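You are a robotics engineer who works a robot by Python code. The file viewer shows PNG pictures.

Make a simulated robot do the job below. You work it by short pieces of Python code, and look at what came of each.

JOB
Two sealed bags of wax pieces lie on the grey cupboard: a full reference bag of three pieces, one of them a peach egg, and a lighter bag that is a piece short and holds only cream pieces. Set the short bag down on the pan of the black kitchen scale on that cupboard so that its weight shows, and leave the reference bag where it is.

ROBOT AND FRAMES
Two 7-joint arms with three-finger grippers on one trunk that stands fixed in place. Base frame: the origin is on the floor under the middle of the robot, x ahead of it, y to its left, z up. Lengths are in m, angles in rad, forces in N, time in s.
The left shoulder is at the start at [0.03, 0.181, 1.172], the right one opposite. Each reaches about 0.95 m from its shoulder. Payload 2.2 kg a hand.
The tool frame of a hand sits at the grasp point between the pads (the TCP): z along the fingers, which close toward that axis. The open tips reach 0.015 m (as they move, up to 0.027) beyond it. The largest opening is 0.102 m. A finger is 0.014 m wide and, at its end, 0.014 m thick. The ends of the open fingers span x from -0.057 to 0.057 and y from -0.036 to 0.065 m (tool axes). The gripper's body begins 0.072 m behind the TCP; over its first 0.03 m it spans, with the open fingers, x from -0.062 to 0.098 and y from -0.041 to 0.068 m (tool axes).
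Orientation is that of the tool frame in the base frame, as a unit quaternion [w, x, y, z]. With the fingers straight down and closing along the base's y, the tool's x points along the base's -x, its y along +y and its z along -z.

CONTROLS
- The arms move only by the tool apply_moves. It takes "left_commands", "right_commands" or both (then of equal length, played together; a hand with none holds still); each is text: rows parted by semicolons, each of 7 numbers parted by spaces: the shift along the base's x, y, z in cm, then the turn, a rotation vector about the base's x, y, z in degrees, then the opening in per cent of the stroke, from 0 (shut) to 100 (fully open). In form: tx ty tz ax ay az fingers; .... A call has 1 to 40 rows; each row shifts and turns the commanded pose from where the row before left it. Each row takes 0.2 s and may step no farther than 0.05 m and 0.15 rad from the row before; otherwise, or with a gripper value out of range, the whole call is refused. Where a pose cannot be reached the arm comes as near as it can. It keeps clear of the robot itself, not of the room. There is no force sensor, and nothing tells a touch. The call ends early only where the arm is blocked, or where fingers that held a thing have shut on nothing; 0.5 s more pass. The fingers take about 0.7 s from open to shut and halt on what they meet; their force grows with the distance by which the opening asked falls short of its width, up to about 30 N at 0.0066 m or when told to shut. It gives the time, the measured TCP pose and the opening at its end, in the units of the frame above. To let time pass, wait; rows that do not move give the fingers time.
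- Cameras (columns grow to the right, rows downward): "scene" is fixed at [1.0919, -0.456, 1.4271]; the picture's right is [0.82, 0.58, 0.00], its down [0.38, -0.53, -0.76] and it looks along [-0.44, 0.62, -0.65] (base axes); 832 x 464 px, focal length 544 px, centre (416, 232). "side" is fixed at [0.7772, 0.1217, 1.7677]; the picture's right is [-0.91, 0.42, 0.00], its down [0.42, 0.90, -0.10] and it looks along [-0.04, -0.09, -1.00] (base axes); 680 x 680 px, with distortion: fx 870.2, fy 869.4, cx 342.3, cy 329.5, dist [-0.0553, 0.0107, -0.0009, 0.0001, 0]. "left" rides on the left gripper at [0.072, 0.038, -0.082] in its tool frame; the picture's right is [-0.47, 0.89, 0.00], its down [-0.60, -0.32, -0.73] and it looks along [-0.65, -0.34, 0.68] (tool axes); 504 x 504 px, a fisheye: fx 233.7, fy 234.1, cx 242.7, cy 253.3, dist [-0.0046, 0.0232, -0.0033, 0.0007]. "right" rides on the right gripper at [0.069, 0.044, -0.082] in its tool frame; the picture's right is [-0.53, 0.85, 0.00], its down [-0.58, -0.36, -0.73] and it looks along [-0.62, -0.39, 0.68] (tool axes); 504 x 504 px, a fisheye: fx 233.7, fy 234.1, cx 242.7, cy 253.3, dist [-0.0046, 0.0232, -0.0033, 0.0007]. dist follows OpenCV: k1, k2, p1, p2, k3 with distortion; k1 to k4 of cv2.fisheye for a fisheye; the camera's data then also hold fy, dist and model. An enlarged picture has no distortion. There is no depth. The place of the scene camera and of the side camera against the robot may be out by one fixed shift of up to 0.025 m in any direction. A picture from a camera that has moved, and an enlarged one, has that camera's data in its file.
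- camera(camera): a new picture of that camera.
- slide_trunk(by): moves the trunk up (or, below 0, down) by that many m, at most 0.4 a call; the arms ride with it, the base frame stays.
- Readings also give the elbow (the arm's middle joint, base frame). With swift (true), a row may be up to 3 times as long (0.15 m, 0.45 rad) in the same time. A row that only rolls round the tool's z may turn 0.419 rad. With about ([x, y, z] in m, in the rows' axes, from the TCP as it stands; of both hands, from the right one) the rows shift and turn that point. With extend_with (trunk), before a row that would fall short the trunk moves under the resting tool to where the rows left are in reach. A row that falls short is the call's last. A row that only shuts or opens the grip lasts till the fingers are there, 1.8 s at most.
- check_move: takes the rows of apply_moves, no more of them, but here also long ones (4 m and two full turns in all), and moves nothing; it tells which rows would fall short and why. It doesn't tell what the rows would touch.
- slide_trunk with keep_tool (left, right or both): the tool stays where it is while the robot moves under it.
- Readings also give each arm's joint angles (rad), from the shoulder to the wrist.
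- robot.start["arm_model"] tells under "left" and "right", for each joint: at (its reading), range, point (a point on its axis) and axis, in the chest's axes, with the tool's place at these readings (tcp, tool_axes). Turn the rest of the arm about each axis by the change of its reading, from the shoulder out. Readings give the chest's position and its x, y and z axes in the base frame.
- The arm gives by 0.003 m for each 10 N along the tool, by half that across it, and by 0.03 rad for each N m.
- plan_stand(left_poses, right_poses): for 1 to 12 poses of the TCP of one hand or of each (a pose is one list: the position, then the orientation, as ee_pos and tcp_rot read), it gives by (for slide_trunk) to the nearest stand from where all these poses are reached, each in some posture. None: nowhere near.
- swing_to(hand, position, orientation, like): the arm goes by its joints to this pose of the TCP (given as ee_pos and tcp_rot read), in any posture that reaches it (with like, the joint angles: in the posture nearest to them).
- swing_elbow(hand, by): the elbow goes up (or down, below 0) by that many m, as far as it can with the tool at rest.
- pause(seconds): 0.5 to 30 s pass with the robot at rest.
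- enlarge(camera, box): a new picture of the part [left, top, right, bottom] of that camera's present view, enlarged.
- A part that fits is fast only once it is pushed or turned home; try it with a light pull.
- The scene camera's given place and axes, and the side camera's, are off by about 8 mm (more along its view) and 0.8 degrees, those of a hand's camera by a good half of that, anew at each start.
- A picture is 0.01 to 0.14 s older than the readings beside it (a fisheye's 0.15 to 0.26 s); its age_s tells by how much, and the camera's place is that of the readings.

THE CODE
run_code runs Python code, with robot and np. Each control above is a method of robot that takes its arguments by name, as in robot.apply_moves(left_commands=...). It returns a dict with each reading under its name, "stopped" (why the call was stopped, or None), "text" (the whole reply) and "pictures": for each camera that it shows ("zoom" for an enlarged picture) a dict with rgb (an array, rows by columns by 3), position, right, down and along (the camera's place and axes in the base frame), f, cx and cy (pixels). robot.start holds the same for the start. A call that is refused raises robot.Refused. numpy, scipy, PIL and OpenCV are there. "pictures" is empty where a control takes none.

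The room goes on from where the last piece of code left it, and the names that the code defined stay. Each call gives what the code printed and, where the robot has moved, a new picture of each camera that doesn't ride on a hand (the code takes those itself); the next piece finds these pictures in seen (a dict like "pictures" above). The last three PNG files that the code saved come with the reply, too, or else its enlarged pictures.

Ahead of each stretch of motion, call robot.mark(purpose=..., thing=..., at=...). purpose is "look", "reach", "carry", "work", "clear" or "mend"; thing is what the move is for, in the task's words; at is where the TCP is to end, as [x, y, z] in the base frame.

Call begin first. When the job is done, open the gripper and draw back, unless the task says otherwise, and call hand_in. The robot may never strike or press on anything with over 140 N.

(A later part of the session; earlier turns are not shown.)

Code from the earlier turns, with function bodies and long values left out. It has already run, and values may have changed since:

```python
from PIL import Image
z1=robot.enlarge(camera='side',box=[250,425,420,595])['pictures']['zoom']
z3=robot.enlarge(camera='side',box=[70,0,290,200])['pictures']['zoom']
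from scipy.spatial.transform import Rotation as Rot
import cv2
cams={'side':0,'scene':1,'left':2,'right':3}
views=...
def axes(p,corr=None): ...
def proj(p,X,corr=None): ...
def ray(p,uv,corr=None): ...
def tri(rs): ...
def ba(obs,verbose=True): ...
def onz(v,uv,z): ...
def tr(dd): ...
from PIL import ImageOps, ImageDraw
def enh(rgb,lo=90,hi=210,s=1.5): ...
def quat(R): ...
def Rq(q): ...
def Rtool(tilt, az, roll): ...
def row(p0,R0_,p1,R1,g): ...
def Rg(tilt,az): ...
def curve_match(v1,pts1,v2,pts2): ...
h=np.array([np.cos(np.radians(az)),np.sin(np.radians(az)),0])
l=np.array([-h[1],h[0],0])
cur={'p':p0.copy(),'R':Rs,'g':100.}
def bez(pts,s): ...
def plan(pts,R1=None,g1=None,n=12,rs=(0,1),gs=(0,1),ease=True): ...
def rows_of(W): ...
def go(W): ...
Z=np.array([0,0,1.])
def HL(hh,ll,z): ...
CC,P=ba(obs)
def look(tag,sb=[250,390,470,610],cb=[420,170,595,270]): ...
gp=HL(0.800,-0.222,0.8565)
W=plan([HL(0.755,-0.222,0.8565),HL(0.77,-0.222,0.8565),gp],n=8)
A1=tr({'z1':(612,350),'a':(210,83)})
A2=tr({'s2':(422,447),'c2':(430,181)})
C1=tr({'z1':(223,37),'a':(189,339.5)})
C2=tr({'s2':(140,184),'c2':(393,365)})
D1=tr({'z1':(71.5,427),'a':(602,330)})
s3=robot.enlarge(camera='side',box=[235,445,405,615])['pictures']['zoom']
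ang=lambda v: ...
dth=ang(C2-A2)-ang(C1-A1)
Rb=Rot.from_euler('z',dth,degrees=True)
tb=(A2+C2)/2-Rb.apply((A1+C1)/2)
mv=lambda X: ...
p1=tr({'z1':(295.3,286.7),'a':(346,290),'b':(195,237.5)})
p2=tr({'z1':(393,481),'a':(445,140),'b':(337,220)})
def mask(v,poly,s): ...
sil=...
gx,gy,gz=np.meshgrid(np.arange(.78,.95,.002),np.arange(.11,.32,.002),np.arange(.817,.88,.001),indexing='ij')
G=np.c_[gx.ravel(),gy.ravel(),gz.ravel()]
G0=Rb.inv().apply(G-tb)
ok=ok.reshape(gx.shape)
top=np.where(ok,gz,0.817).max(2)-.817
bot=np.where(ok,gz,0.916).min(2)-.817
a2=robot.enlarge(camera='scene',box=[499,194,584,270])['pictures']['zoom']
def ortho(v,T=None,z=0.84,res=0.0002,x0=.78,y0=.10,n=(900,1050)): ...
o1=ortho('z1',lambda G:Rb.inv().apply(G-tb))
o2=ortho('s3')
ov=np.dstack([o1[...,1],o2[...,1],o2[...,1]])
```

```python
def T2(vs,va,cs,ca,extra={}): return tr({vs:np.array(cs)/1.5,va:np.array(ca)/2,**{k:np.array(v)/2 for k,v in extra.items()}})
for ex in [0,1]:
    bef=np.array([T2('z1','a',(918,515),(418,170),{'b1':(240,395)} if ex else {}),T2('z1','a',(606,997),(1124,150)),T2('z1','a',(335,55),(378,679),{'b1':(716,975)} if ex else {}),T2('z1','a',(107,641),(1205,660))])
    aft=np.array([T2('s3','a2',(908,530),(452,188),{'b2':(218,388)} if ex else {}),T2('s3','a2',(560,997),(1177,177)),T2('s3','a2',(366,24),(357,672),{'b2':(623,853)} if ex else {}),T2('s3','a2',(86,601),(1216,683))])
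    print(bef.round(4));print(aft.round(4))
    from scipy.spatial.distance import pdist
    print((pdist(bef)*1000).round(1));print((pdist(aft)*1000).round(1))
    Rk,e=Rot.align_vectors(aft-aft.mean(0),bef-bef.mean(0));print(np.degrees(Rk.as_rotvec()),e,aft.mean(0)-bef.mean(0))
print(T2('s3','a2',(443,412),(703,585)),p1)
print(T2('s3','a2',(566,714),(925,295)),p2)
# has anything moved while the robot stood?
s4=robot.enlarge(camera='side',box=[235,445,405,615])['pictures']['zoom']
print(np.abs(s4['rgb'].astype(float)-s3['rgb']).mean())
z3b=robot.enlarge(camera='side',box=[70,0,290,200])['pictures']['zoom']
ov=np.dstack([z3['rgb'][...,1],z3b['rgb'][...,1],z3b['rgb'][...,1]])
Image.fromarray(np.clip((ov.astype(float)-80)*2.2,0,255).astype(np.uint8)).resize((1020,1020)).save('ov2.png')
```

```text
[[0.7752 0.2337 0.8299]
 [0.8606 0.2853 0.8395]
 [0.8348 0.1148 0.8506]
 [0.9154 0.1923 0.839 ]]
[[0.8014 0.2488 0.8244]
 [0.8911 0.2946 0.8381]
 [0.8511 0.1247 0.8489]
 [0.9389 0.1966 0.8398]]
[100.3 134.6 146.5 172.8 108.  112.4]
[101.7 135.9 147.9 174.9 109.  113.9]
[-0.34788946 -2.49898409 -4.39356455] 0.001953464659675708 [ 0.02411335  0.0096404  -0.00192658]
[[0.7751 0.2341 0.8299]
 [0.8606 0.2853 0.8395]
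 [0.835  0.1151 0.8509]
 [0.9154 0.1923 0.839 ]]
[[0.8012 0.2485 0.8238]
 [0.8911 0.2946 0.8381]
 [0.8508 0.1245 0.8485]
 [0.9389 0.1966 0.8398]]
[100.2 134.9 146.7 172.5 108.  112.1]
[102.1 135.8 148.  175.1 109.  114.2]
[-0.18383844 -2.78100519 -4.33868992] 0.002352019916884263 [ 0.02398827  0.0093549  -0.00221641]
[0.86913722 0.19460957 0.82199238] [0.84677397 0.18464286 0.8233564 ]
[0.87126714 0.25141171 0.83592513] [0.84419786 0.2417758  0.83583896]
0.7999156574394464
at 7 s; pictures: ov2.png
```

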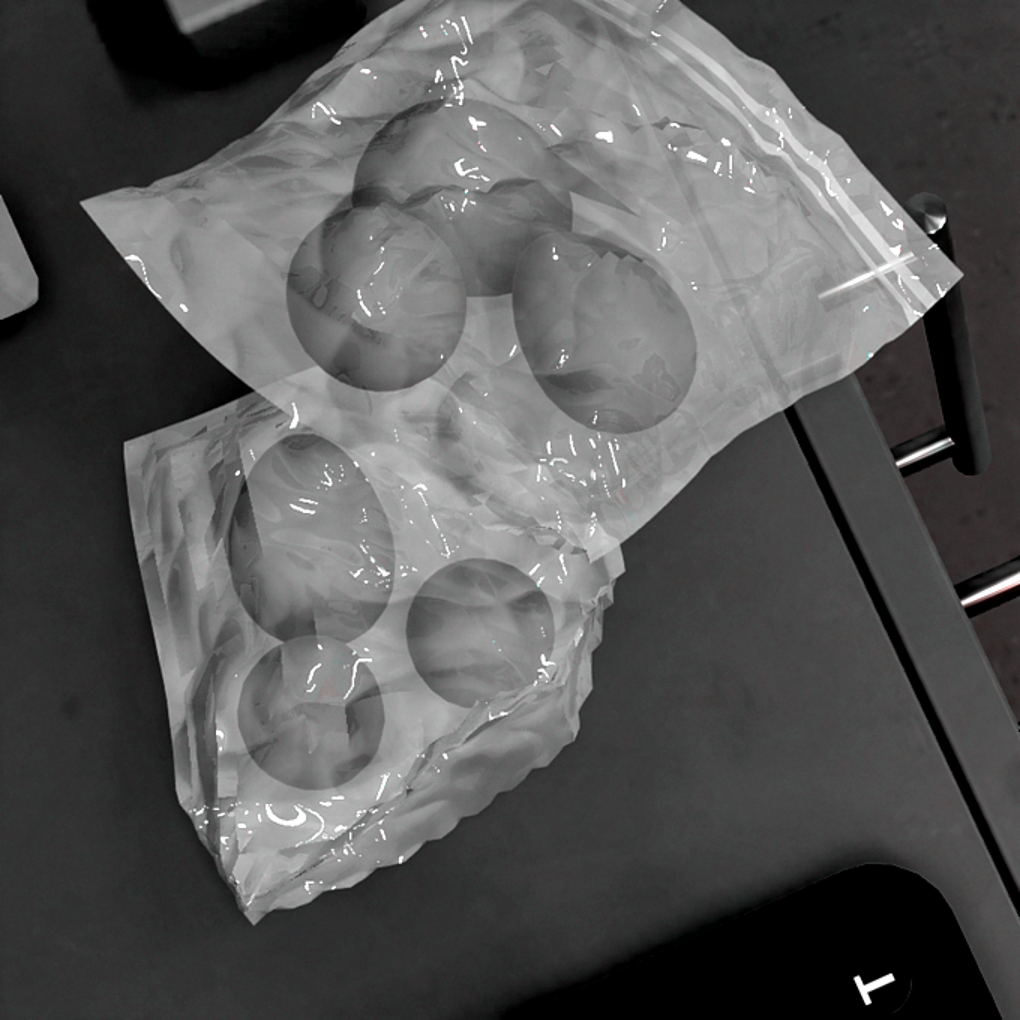

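```python
o1=ortho('z1',x0=.755,y0=.09);o2=ortho('s1',x0=.755,y0=.09)
ov=np.dstack([o1[...,1],o2[...,1],o2[...,1]])
Image.fromarray(np.clip((ov.astype(float)-100)*2.5,0,255).astype(np.uint8)).save('ov.png')
rz=robot.enlarge(camera='right',box=[225,195,305,265])['pictures']['zoom'];views['rz']=(rz,'right');enh(rz['rgb'],100,245,2).save('rz.png')
# plan view of the bag in hand-aligned axes
H,Lc=np.meshgrid(0.79+np.arange(750)*.0002,-0.32+np.arange(950)*.0002,indexing='ij')
G=H.reshape(-1,1)*h+Lc.reshape(-1,1)*l+0.84*Z
uv=proj(s3,G,CC[0]).astype(np.float32)
im=enh(cv2.remap(s3['rgb'],uv[:,0].reshape(H.shape),uv[:,1].reshape(H.shape),cv2.INTER_CUBIC),60,200,1);d=ImageDraw.Draw(im)
for i in range(0,750,50): d.line([(0,i),(950,i)],fill=(0,120,255));d.text((2,i+2),f'{.79+i*.0002:.2f}',fill='yellow')
for j in range(0,950,50): d.line([(j,0),(j,750)],fill=(0,120,255));d.text((j+2,735),f'{-.32+j*.0002:.2f}',fill='yellow')
im.save('plan.png')
def tcp_for_low(tip,R,gw):
    rr=gw/2+0.0075;zt=np.interp(gw,[0,.02,.045,.066,.085,.1],[.023,.026,.027,.0255,.021,.015])
    return np.array(tip)-R.apply([0,-rr/2,zt])
for t in [45,50,55,60]:
    Rn=Rg(t,26);q1=tcp_for_low(HL(.866,-.218,.875),Rn,.1);q2=tcp_for_low(HL(.866,-.218,.83),Rn,.1)
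    rr=robot.check_move(left_commands=row(cur['p'],cur['R'],q1,Rn,100)+'; '+row(q1,Rn,q2,Rn,100));print(t,q2.round(3),rr['text'][:250])
```

```text
45 [0.876 0.218 0.861] every row is in reach
50 [0.873 0.217 0.862] every row is in reach
55 [0.871 0.216 0.862] every row is in reach
60 [0.868 0.215 0.862] every row is in reach
at 7 s; pictures: scene, side, ov.png, rz.png, plan.png
```

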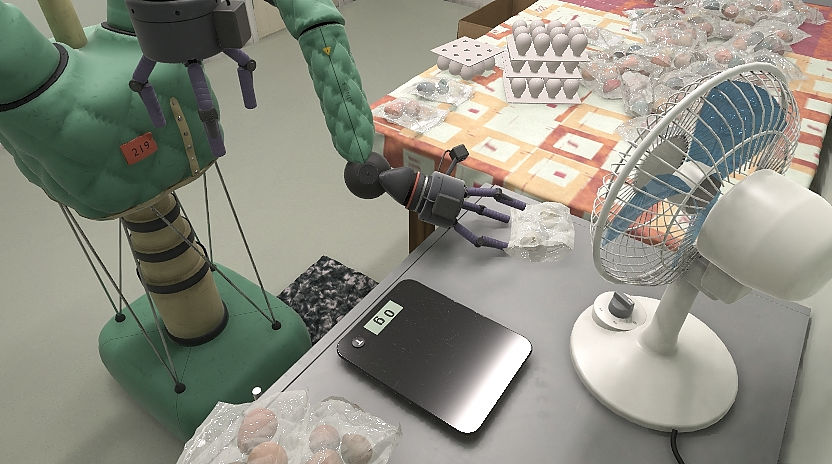

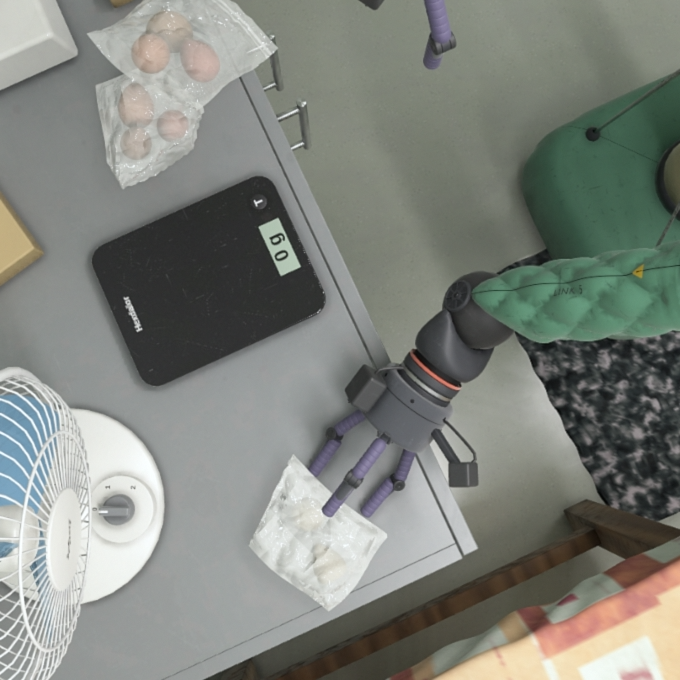

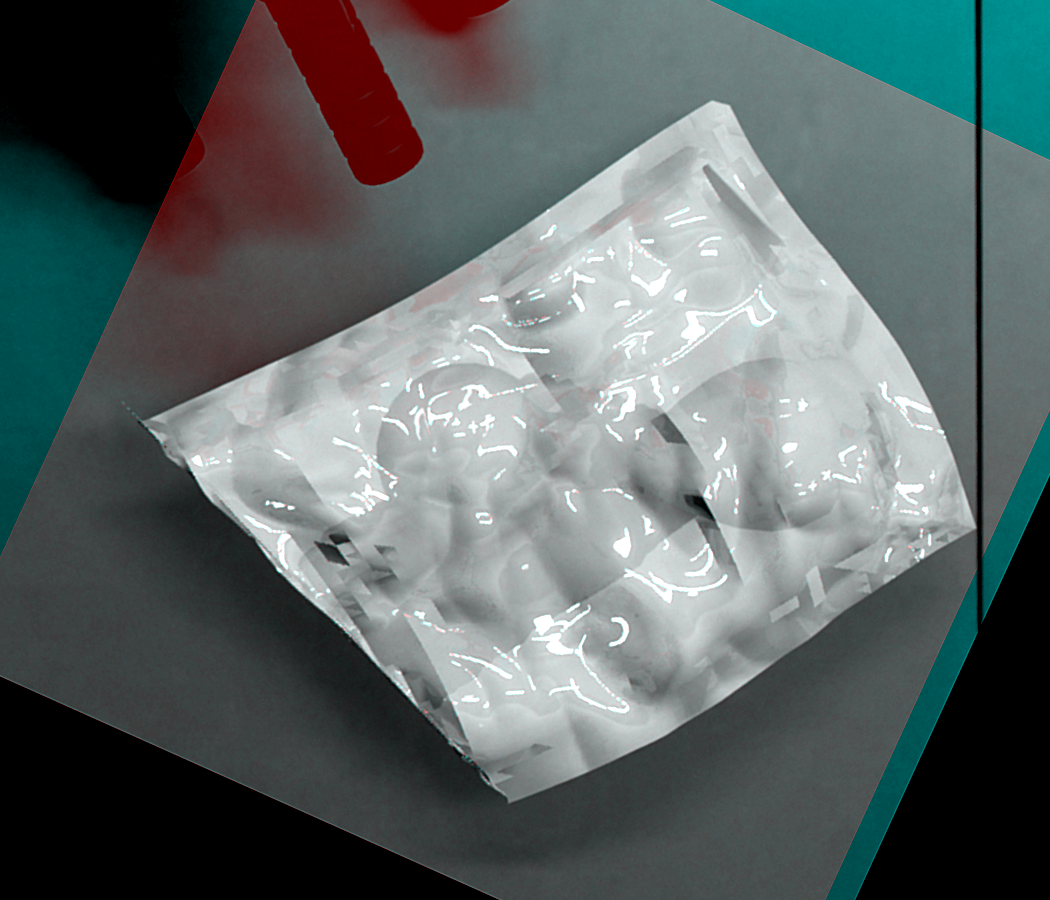

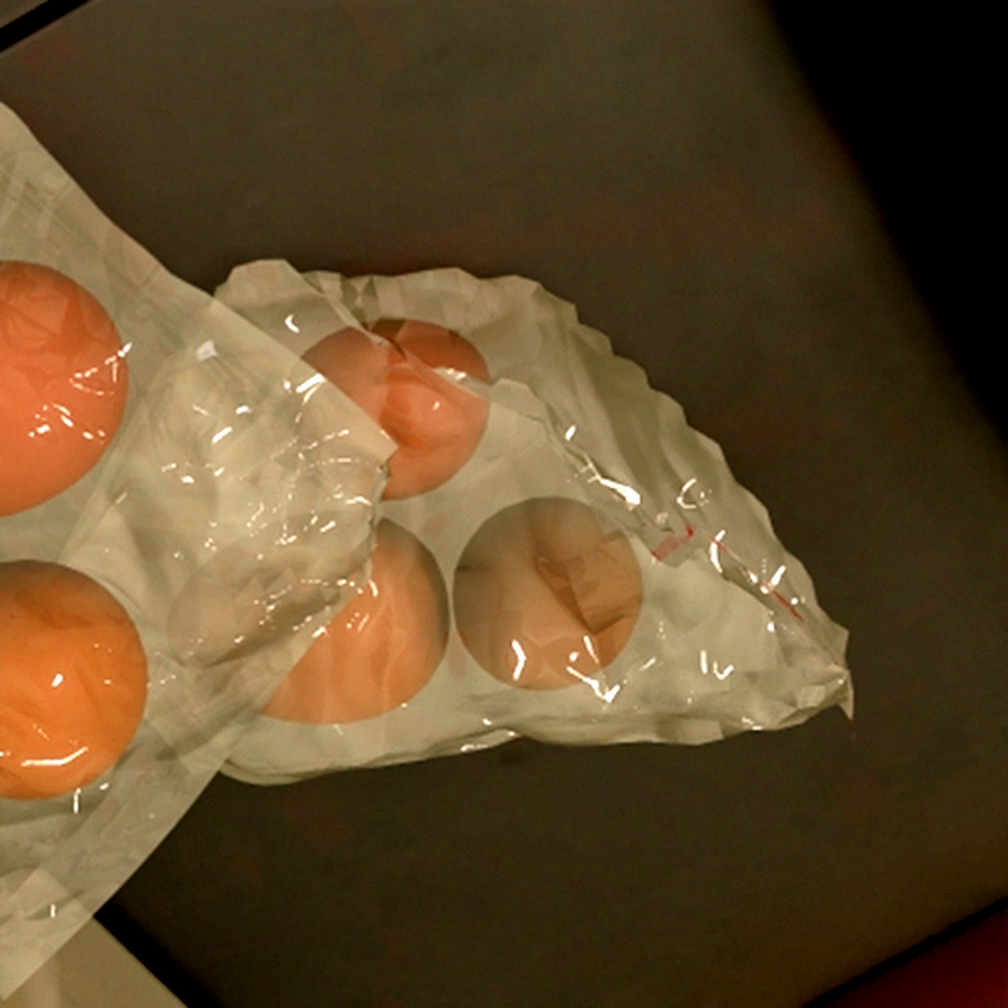

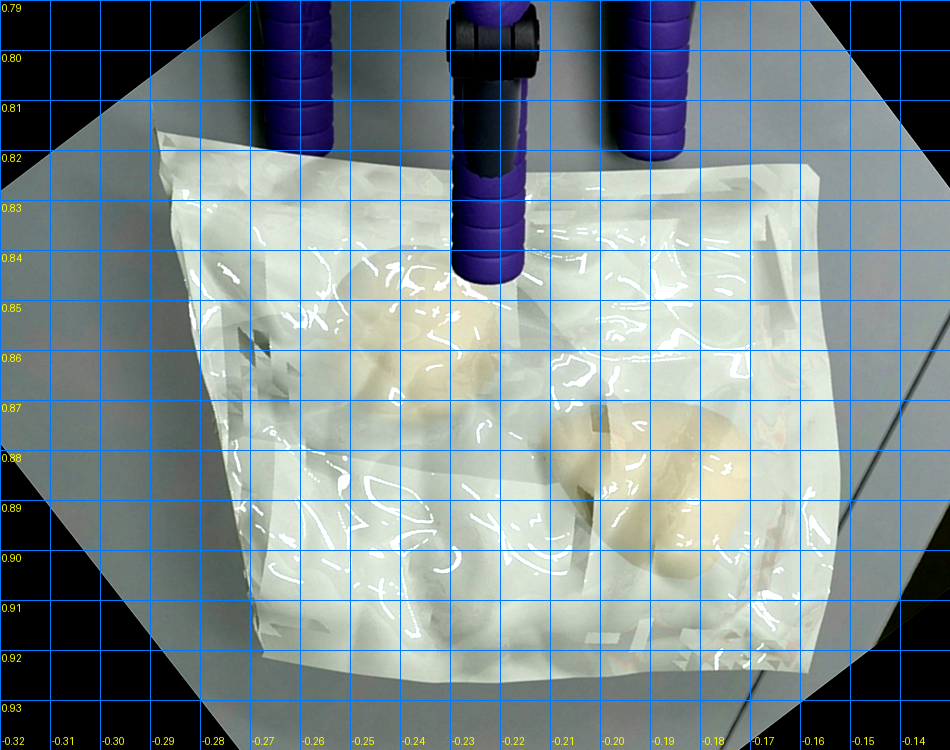

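```python
def low_from_tcp(p,R,gw): return np.array(p)-tcp_for_low([0,0,0],R,gw)
def plan_low(pts,R1=None,g1=None,n=12,rs=(0,1),gs=(0,1),ease=True):
    save=cur['p'];cur['p']=low_from_tcp(save,cur['R'],cur['g']/1000)
    W=plan(pts,R1,g1,n,rs,gs,ease);cur['p']=save
    return [(tcp_for_low(p,R,g/1000),R,g) for p,R,g in W]
t0=low_from_tcp(cur['p'],cur['R'],.066);print(t0@h,t0@l,t0[2])
R2=Rg(55,28)
W=plan_low([HL(.795,-.222,.86),HL(.81,-.220,.915),HL(.869,-.218,.90),HL(.869,-.218,.854)],R2,100,n=13,rs=(0.05,0.8),gs=(0.05,0.55))
for p,R,g in W:
    t=low_from_tcp(p,R,g/1000);print(round(t@h,3),round(t[2]-.817,3),round(g),p.round(3))
chk=robot.check_move(left_commands=rows_of(W))['text'];print(chk)
if chk.startswith('every'):
    robot.mark(purpose='mend',thing='short bag',at=[float(v) for v in W[-1][0]])
    r=go(W);look('5',sb=[225,415,435,625],cb=[440,175,600,275])
```

```text
0.8179943470294339 -0.22199999999999995 0.8293611721884621
0.818 0.012 66 [0.811 0.18  0.856]
0.817 0.014 66 [0.809 0.179 0.858]
0.813 0.02 66 [0.807 0.178 0.864]
0.81 0.029 71 [0.806 0.177 0.875]
0.809 0.042 77 [0.807 0.178 0.889]
0.812 0.056 85 [0.812 0.182 0.904]
0.82 0.067 93 [0.824 0.188 0.917]
0.832 0.074 100 [0.838 0.197 0.923]
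0.845 0.073 100 [0.851 0.204 0.923]
0.856 0.067 100 [0.862 0.211 0.916]
0.864 0.057 100 [0.869 0.215 0.906]
0.868 0.047 100 [0.872 0.217 0.896]
0.869 0.04 100 [0.873 0.217 0.889]
0.869 0.037 100 [0.873 0.217 0.886]
every row is in reach
time: 9.9
left_ee_pos: [0.8748, 0.2194, 0.8874]
left_tcp_rot: [0.239, 0.456, 0.76, 0.396]
left_grip_width: 0.0994
left_joint angles: [0.021, 1.443, 0.044, 0.681, -1.703, 0.576, 0.12]
left_elbow: [0.4042, 0.1907, 1.1707]
right_ee_pos: [0.6092, -0.1607, 1.1376]
right_tcp_rot: [0.0, 0.001, 1.0, 0.0]
right_grip_width: 0.0996
right_joint angles: [-0.159, 0.613, 0.084, 1.278, -0.37, 1.248, 0.291]
right_elbow: [0.2815, -0.2346, 1.4411]
left joints allow a turn about the tool's z of: [3.142, -3.142]
trunk travel left (down, up): [-0.256, 0.284]
chest position: [-0.0028, -0.0073, 1.1715]
chest axes: [[1.0, 0.0, 0.0021], [0.0, 1.0, 0.0068], [-0.0021, -0.0068, 1.0]]
aim [0.8733 0.2175 0.8862] err mm [1.5 1.9 1.2] rot err deg [-0.05 -0.16  0.01]
at 10 s; pictures: scene, side, b5.png, s5.png, c5.png
```

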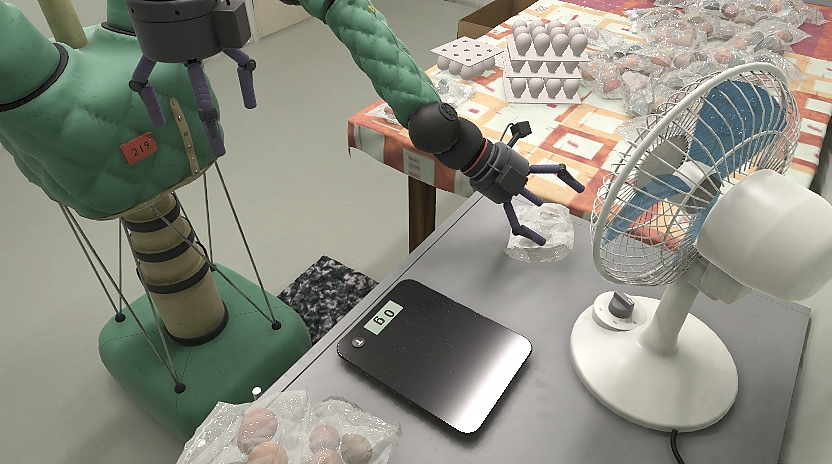

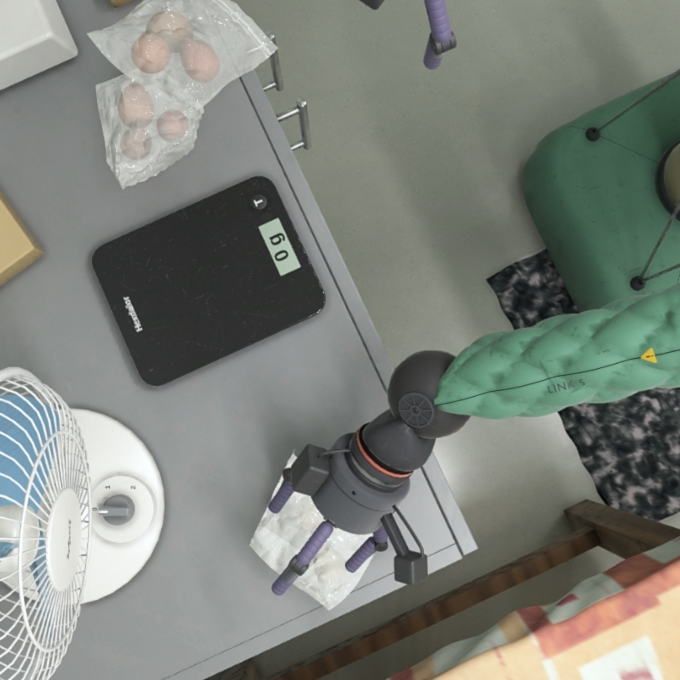

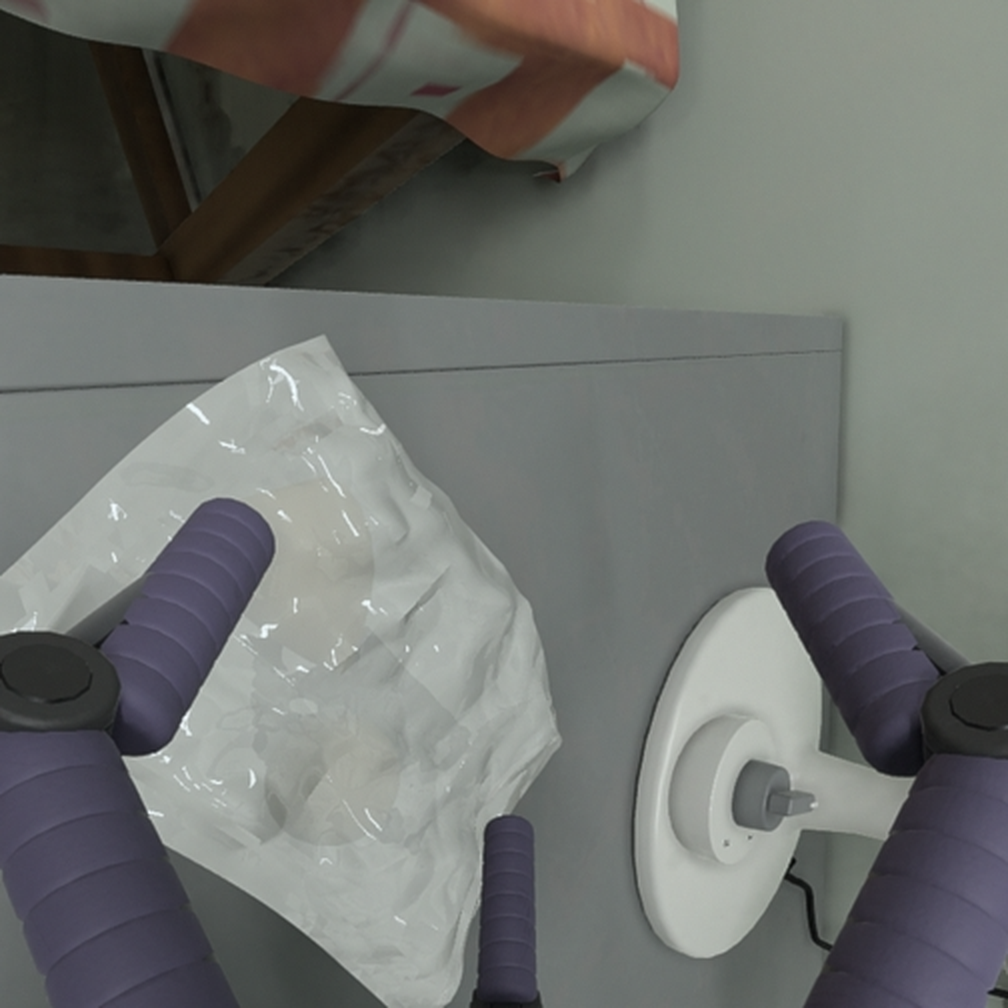

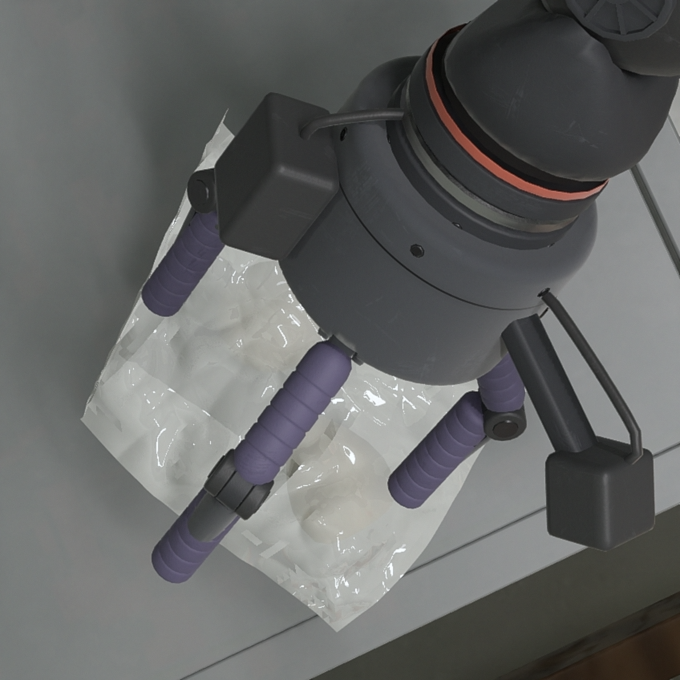

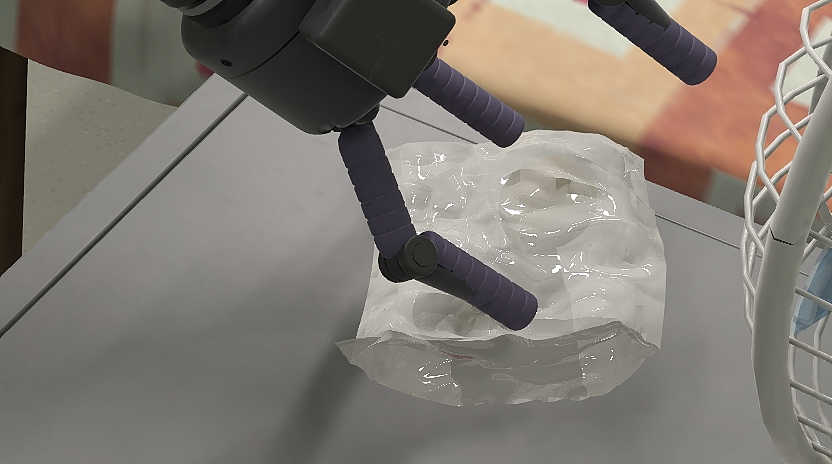

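```python
def cmp(tag):
    a_=robot.enlarge(camera='scene',box=[499,194,584,270])['pictures']['zoom'];views['a'+tag]=(a_,'scene');enh(a_['rgb'],80,220,2).save(f'a{tag}.png')
    ov=np.dstack([a2['rgb'][...,1],a_['rgb'][...,1],a_['rgb'][...,1]])
    Image.fromarray(np.clip((ov.astype(float)-80)*1.8,0,255).astype(np.uint8)).resize((1664,928),Image.LANCZOS).save('ov.png')
cmp('5')
for n,dd in {'R':{'s5':(158,306),'c5':(527,314)},'L':{'s5':(404,497),'c5':(513,133)},'T':{'s5':(168,572),'c5':(706,69)}}.items():
    X=tr(dd);print(n,X@h,X@l,X[2]-.817,Rq(r['left_tcp_rot']).inv().apply(X-r['left_ee_pos']))
```

```text
R 0.8742917834468318 -0.2692374360476467 0.03468552603185571 [-0.05218608 -0.03002962  0.01956928]
L 0.8739113442276113 -0.16847720504202074 0.034483160392368095 [ 0.04857441 -0.03022834  0.01926297]
T 0.9245474906586154 -0.2190113873023784 0.10577656533324731 [-0.00211925  0.05712126  0.02008335]
at 10 s; pictures: a5.png, ov.png
```

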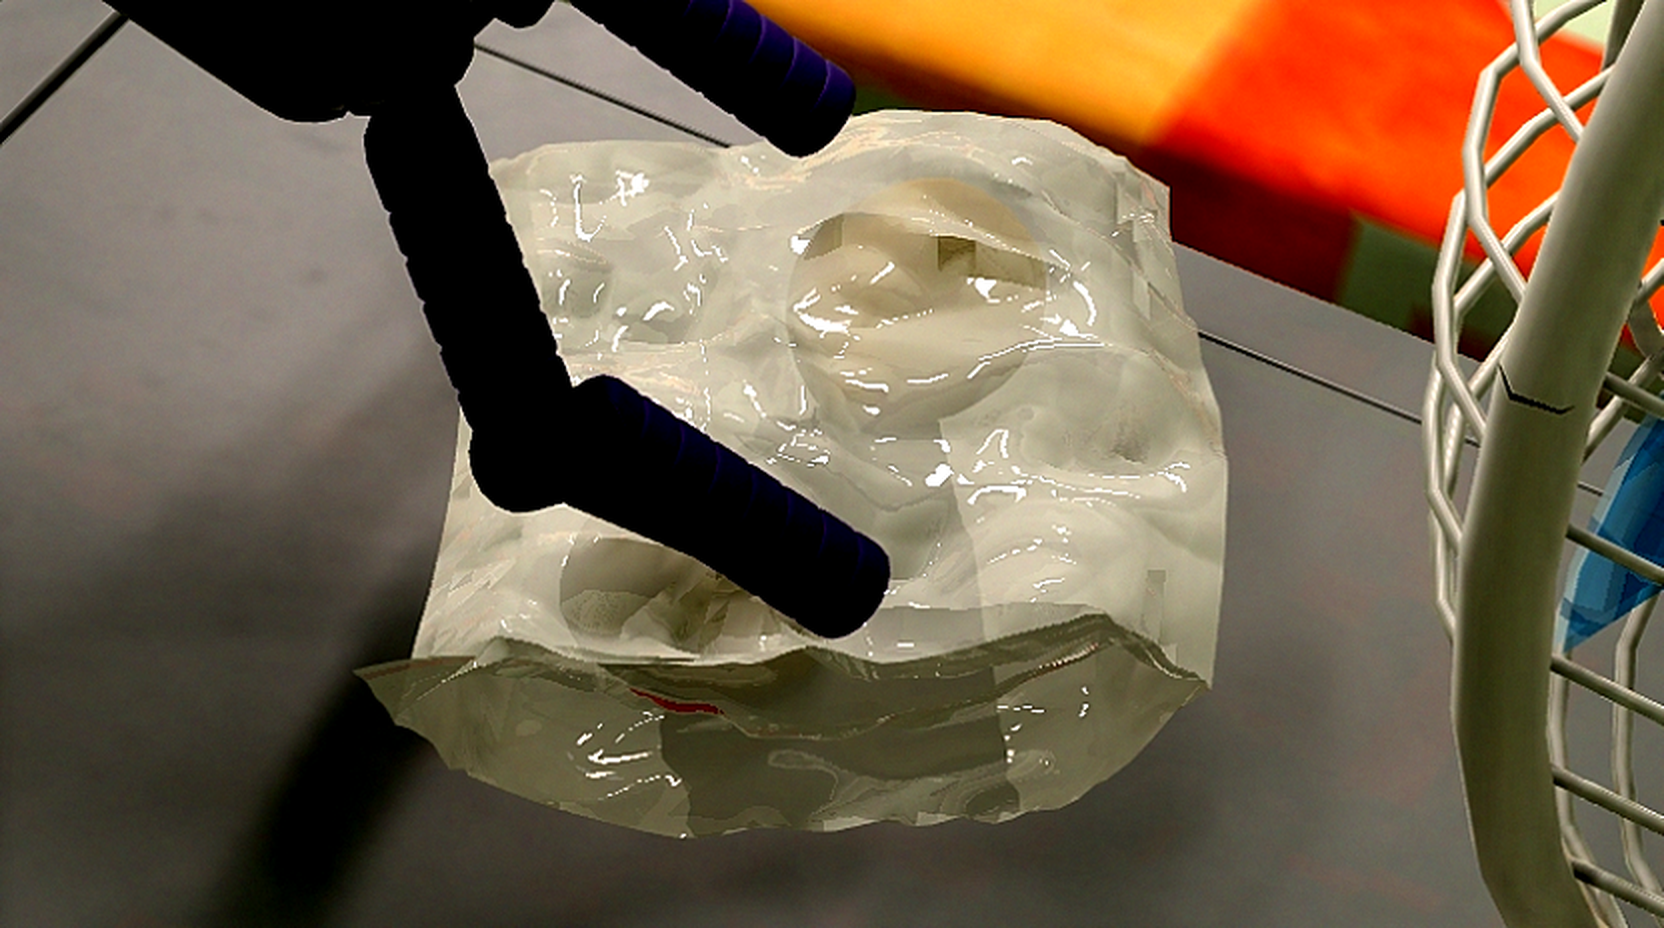

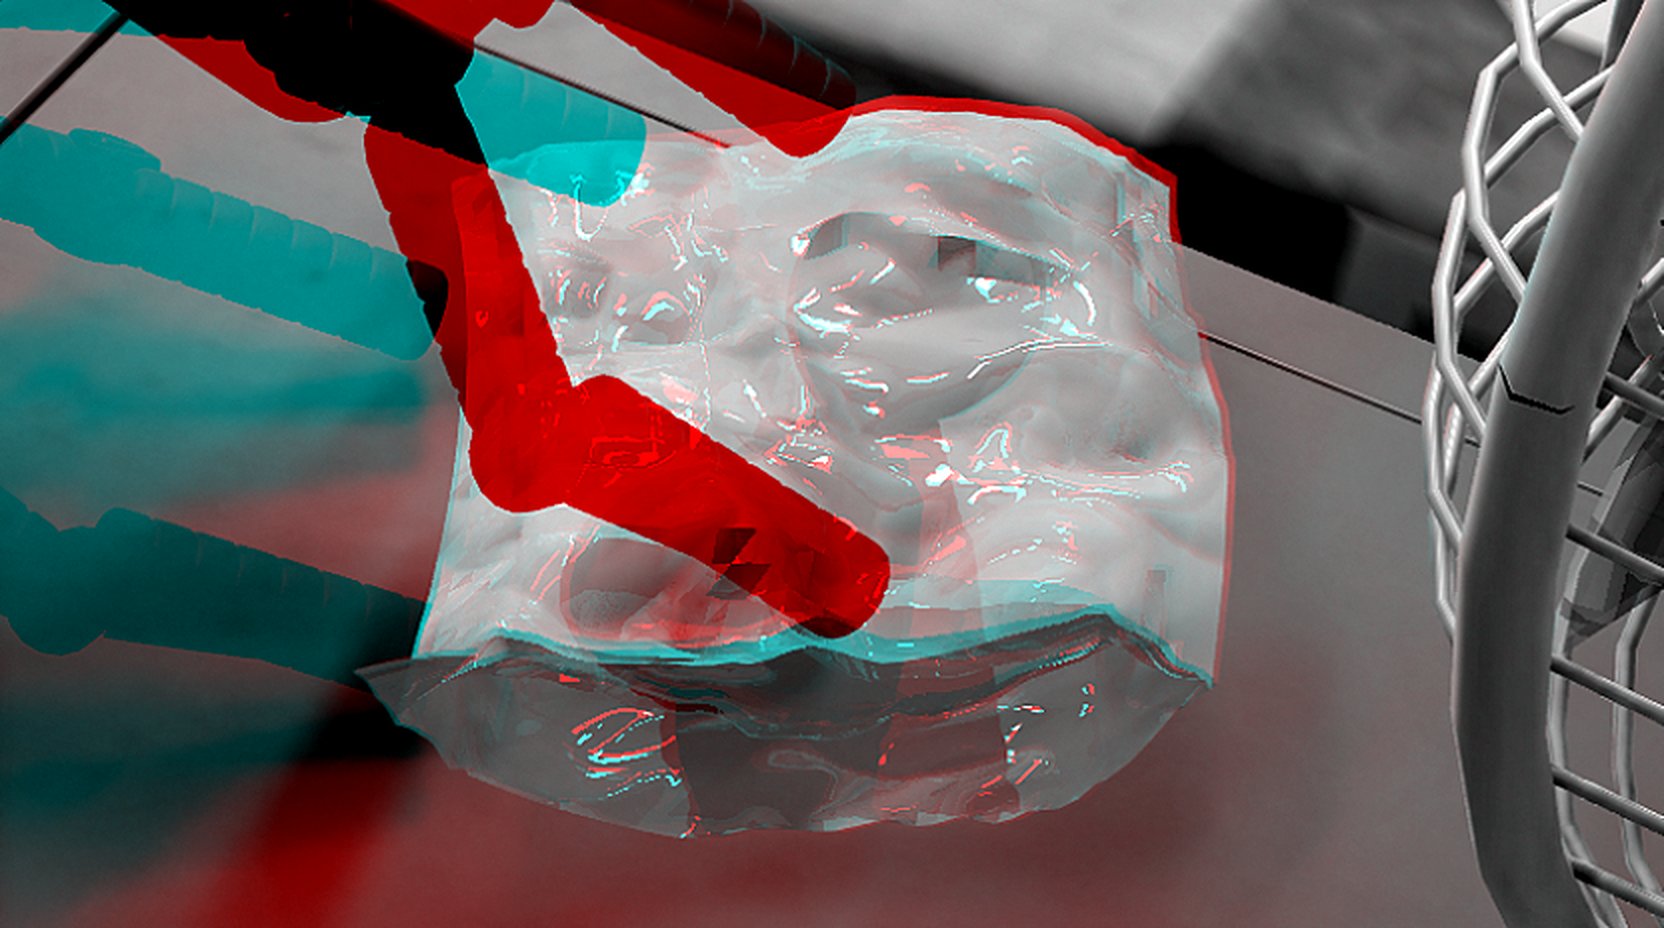

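```python
W=plan([cur['p']-0.012*Z],n=3)
robot.mark(purpose='reach',thing='short bag',at=[float(v) for v in W[-1][0]])
r=go(W);look('6',sb=[225,415,435,625],cb=[440,175,600,275])
```

```text
time: 10.8
left_ee_pos: [0.8754, 0.2191, 0.8767]
left_tcp_rot: [0.239, 0.456, 0.76, 0.396]
left_grip_width: 0.0994
left_joint angles: [0.024, 1.475, 0.038, 0.654, -1.707, 0.574, 0.122]
left_elbow: [0.406, 0.1853, 1.1596]
right_ee_pos: [0.6091, -0.1608, 1.1376]
right_tcp_rot: [0.0, 0.001, 1.0, 0.0]
right_grip_width: 0.0996
right_joint angles: [-0.159, 0.613, 0.084, 1.276, -0.37, 1.248, 0.291]
right_elbow: [0.2815, -0.2346, 1.4411]
left joints allow a turn about the tool's z of: [3.142, -3.142]
trunk travel left (down, up): [-0.256, 0.284]
chest position: [-0.003, -0.0074, 1.1715]
chest axes: [[1.0, 0.0, 0.0023], [0.0, 1.0, 0.0068], [-0.0023, -0.0068, 1.0]]
aim [0.8733 0.2175 0.8742] err mm [2.1 1.6 2.5] rot err deg [-0.05 -0.16  0.01]
at 11 s; pictures: scene, side, b6.png, s6.png, c6.png
```

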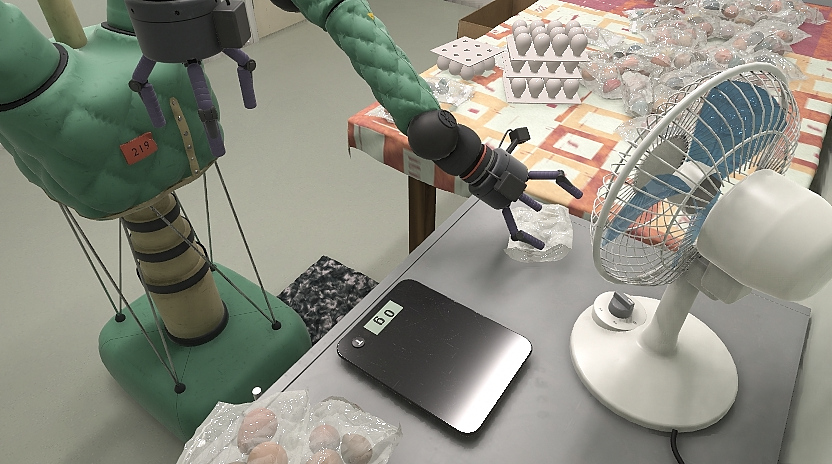

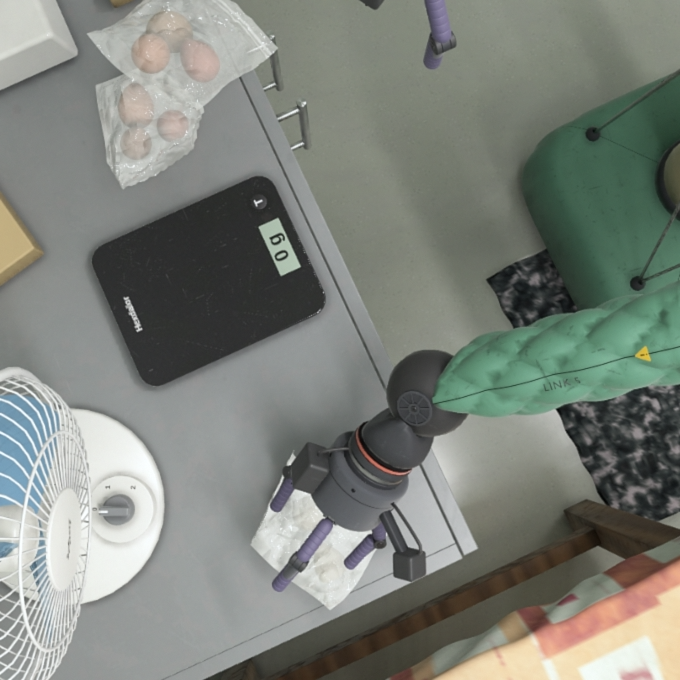

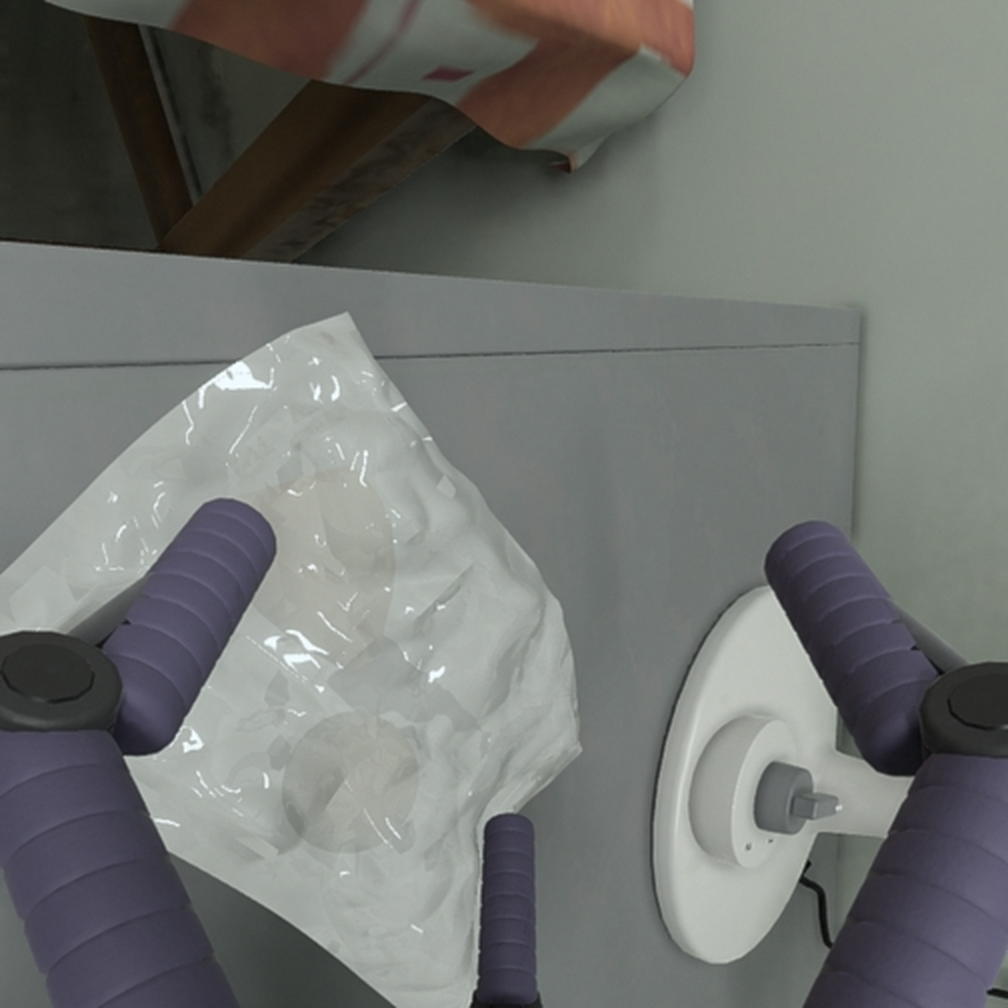

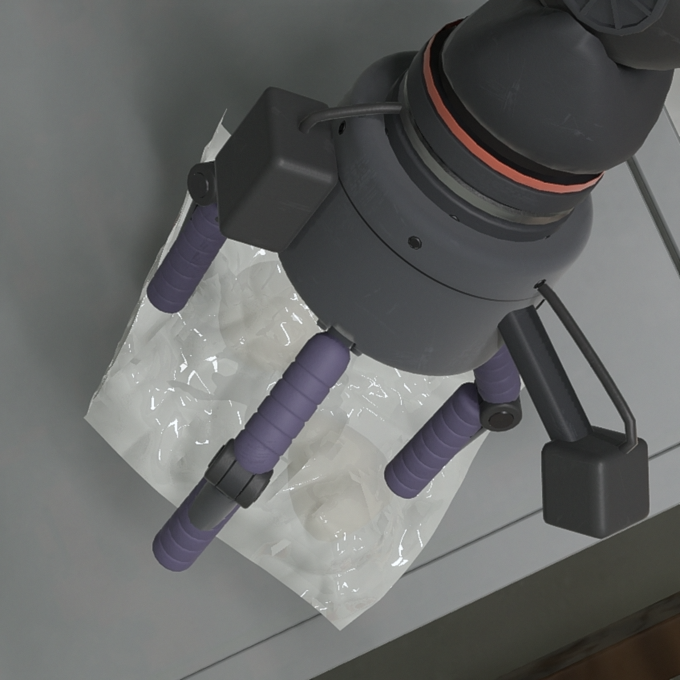

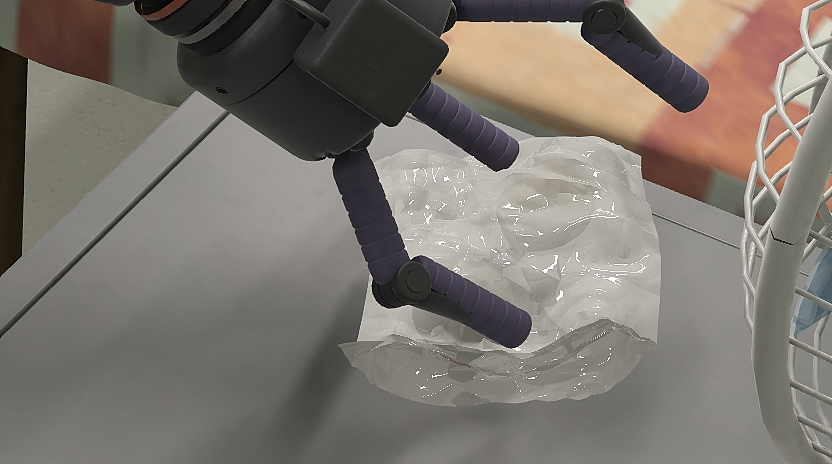

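```python
def tcp_for_low(tip,R,gw):
    rr=gw/2+0.008;zt=np.interp(gw,[0,.02,.045,.066,.085,.1],[.024,.027,.028,.0265,.023,.0185])
    return np.array(tip)-R.apply([0,-rr/2,zt])
def lead_grip(W):
    # the fingers start later than the arm: give them their order one row earlier
    Pp=[W[0]]+W;Gg=[w[2] for w in W]+[W[-1][2]]
    return [(p,R,g) for (p,R,_),g in zip(Pp,Gg)]
t0=low_from_tcp(cur['p'],cur['R'],.1);print(t0@h,t0@l,t0[2]-.817)
W=lead_grip(plan_low([t0-0.009*Z,t0-0.009*Z],None,52,n=6,ease=False))
robot.mark(purpose='reach',thing='short bag',at=[float(v) for v in W[-1][0]])
r=go(W);look('7',sb=[225,415,435,625],cb=[440,175,600,275])
```

```text
0.8717236380459239 -0.218 0.02278769446169915
time: 13.1
left_ee_pos: [0.8642, 0.2131, 0.8645]
left_tcp_rot: [0.24, 0.455, 0.759, 0.399]
left_grip_width: 0.0518
left_joint angles: [0.023, 1.431, 0.106, 0.689, -1.803, 0.586, 0.237]
left_elbow: [0.4023, 0.1854, 1.1646]
right_ee_pos: [0.6091, -0.1606, 1.1376]
right_tcp_rot: [0.0, 0.001, 1.0, 0.0]
right_grip_width: 0.0996
right_joint angles: [-0.159, 0.613, 0.084, 1.276, -0.37, 1.248, 0.291]
right_elbow: [0.2815, -0.2346, 1.4411]
left joints allow a turn about the tool's z of: [3.142, -3.142]
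trunk travel left (down, up): [-0.256, 0.284]
chest position: [-0.003, -0.0073, 1.1715]
chest axes: [[1.0, 0.0, 0.0024], [-0.0001, 1.0, 0.0068], [-0.0024, -0.0068, 1.0]]
aim [0.8608 0.2108 0.8605] err mm [3.4 2.3 4. ] rot err deg [ 0.17 -0.48  0.08]
at 13 s; pictures: scene, side, b7.png, s7.png, c7.png
```

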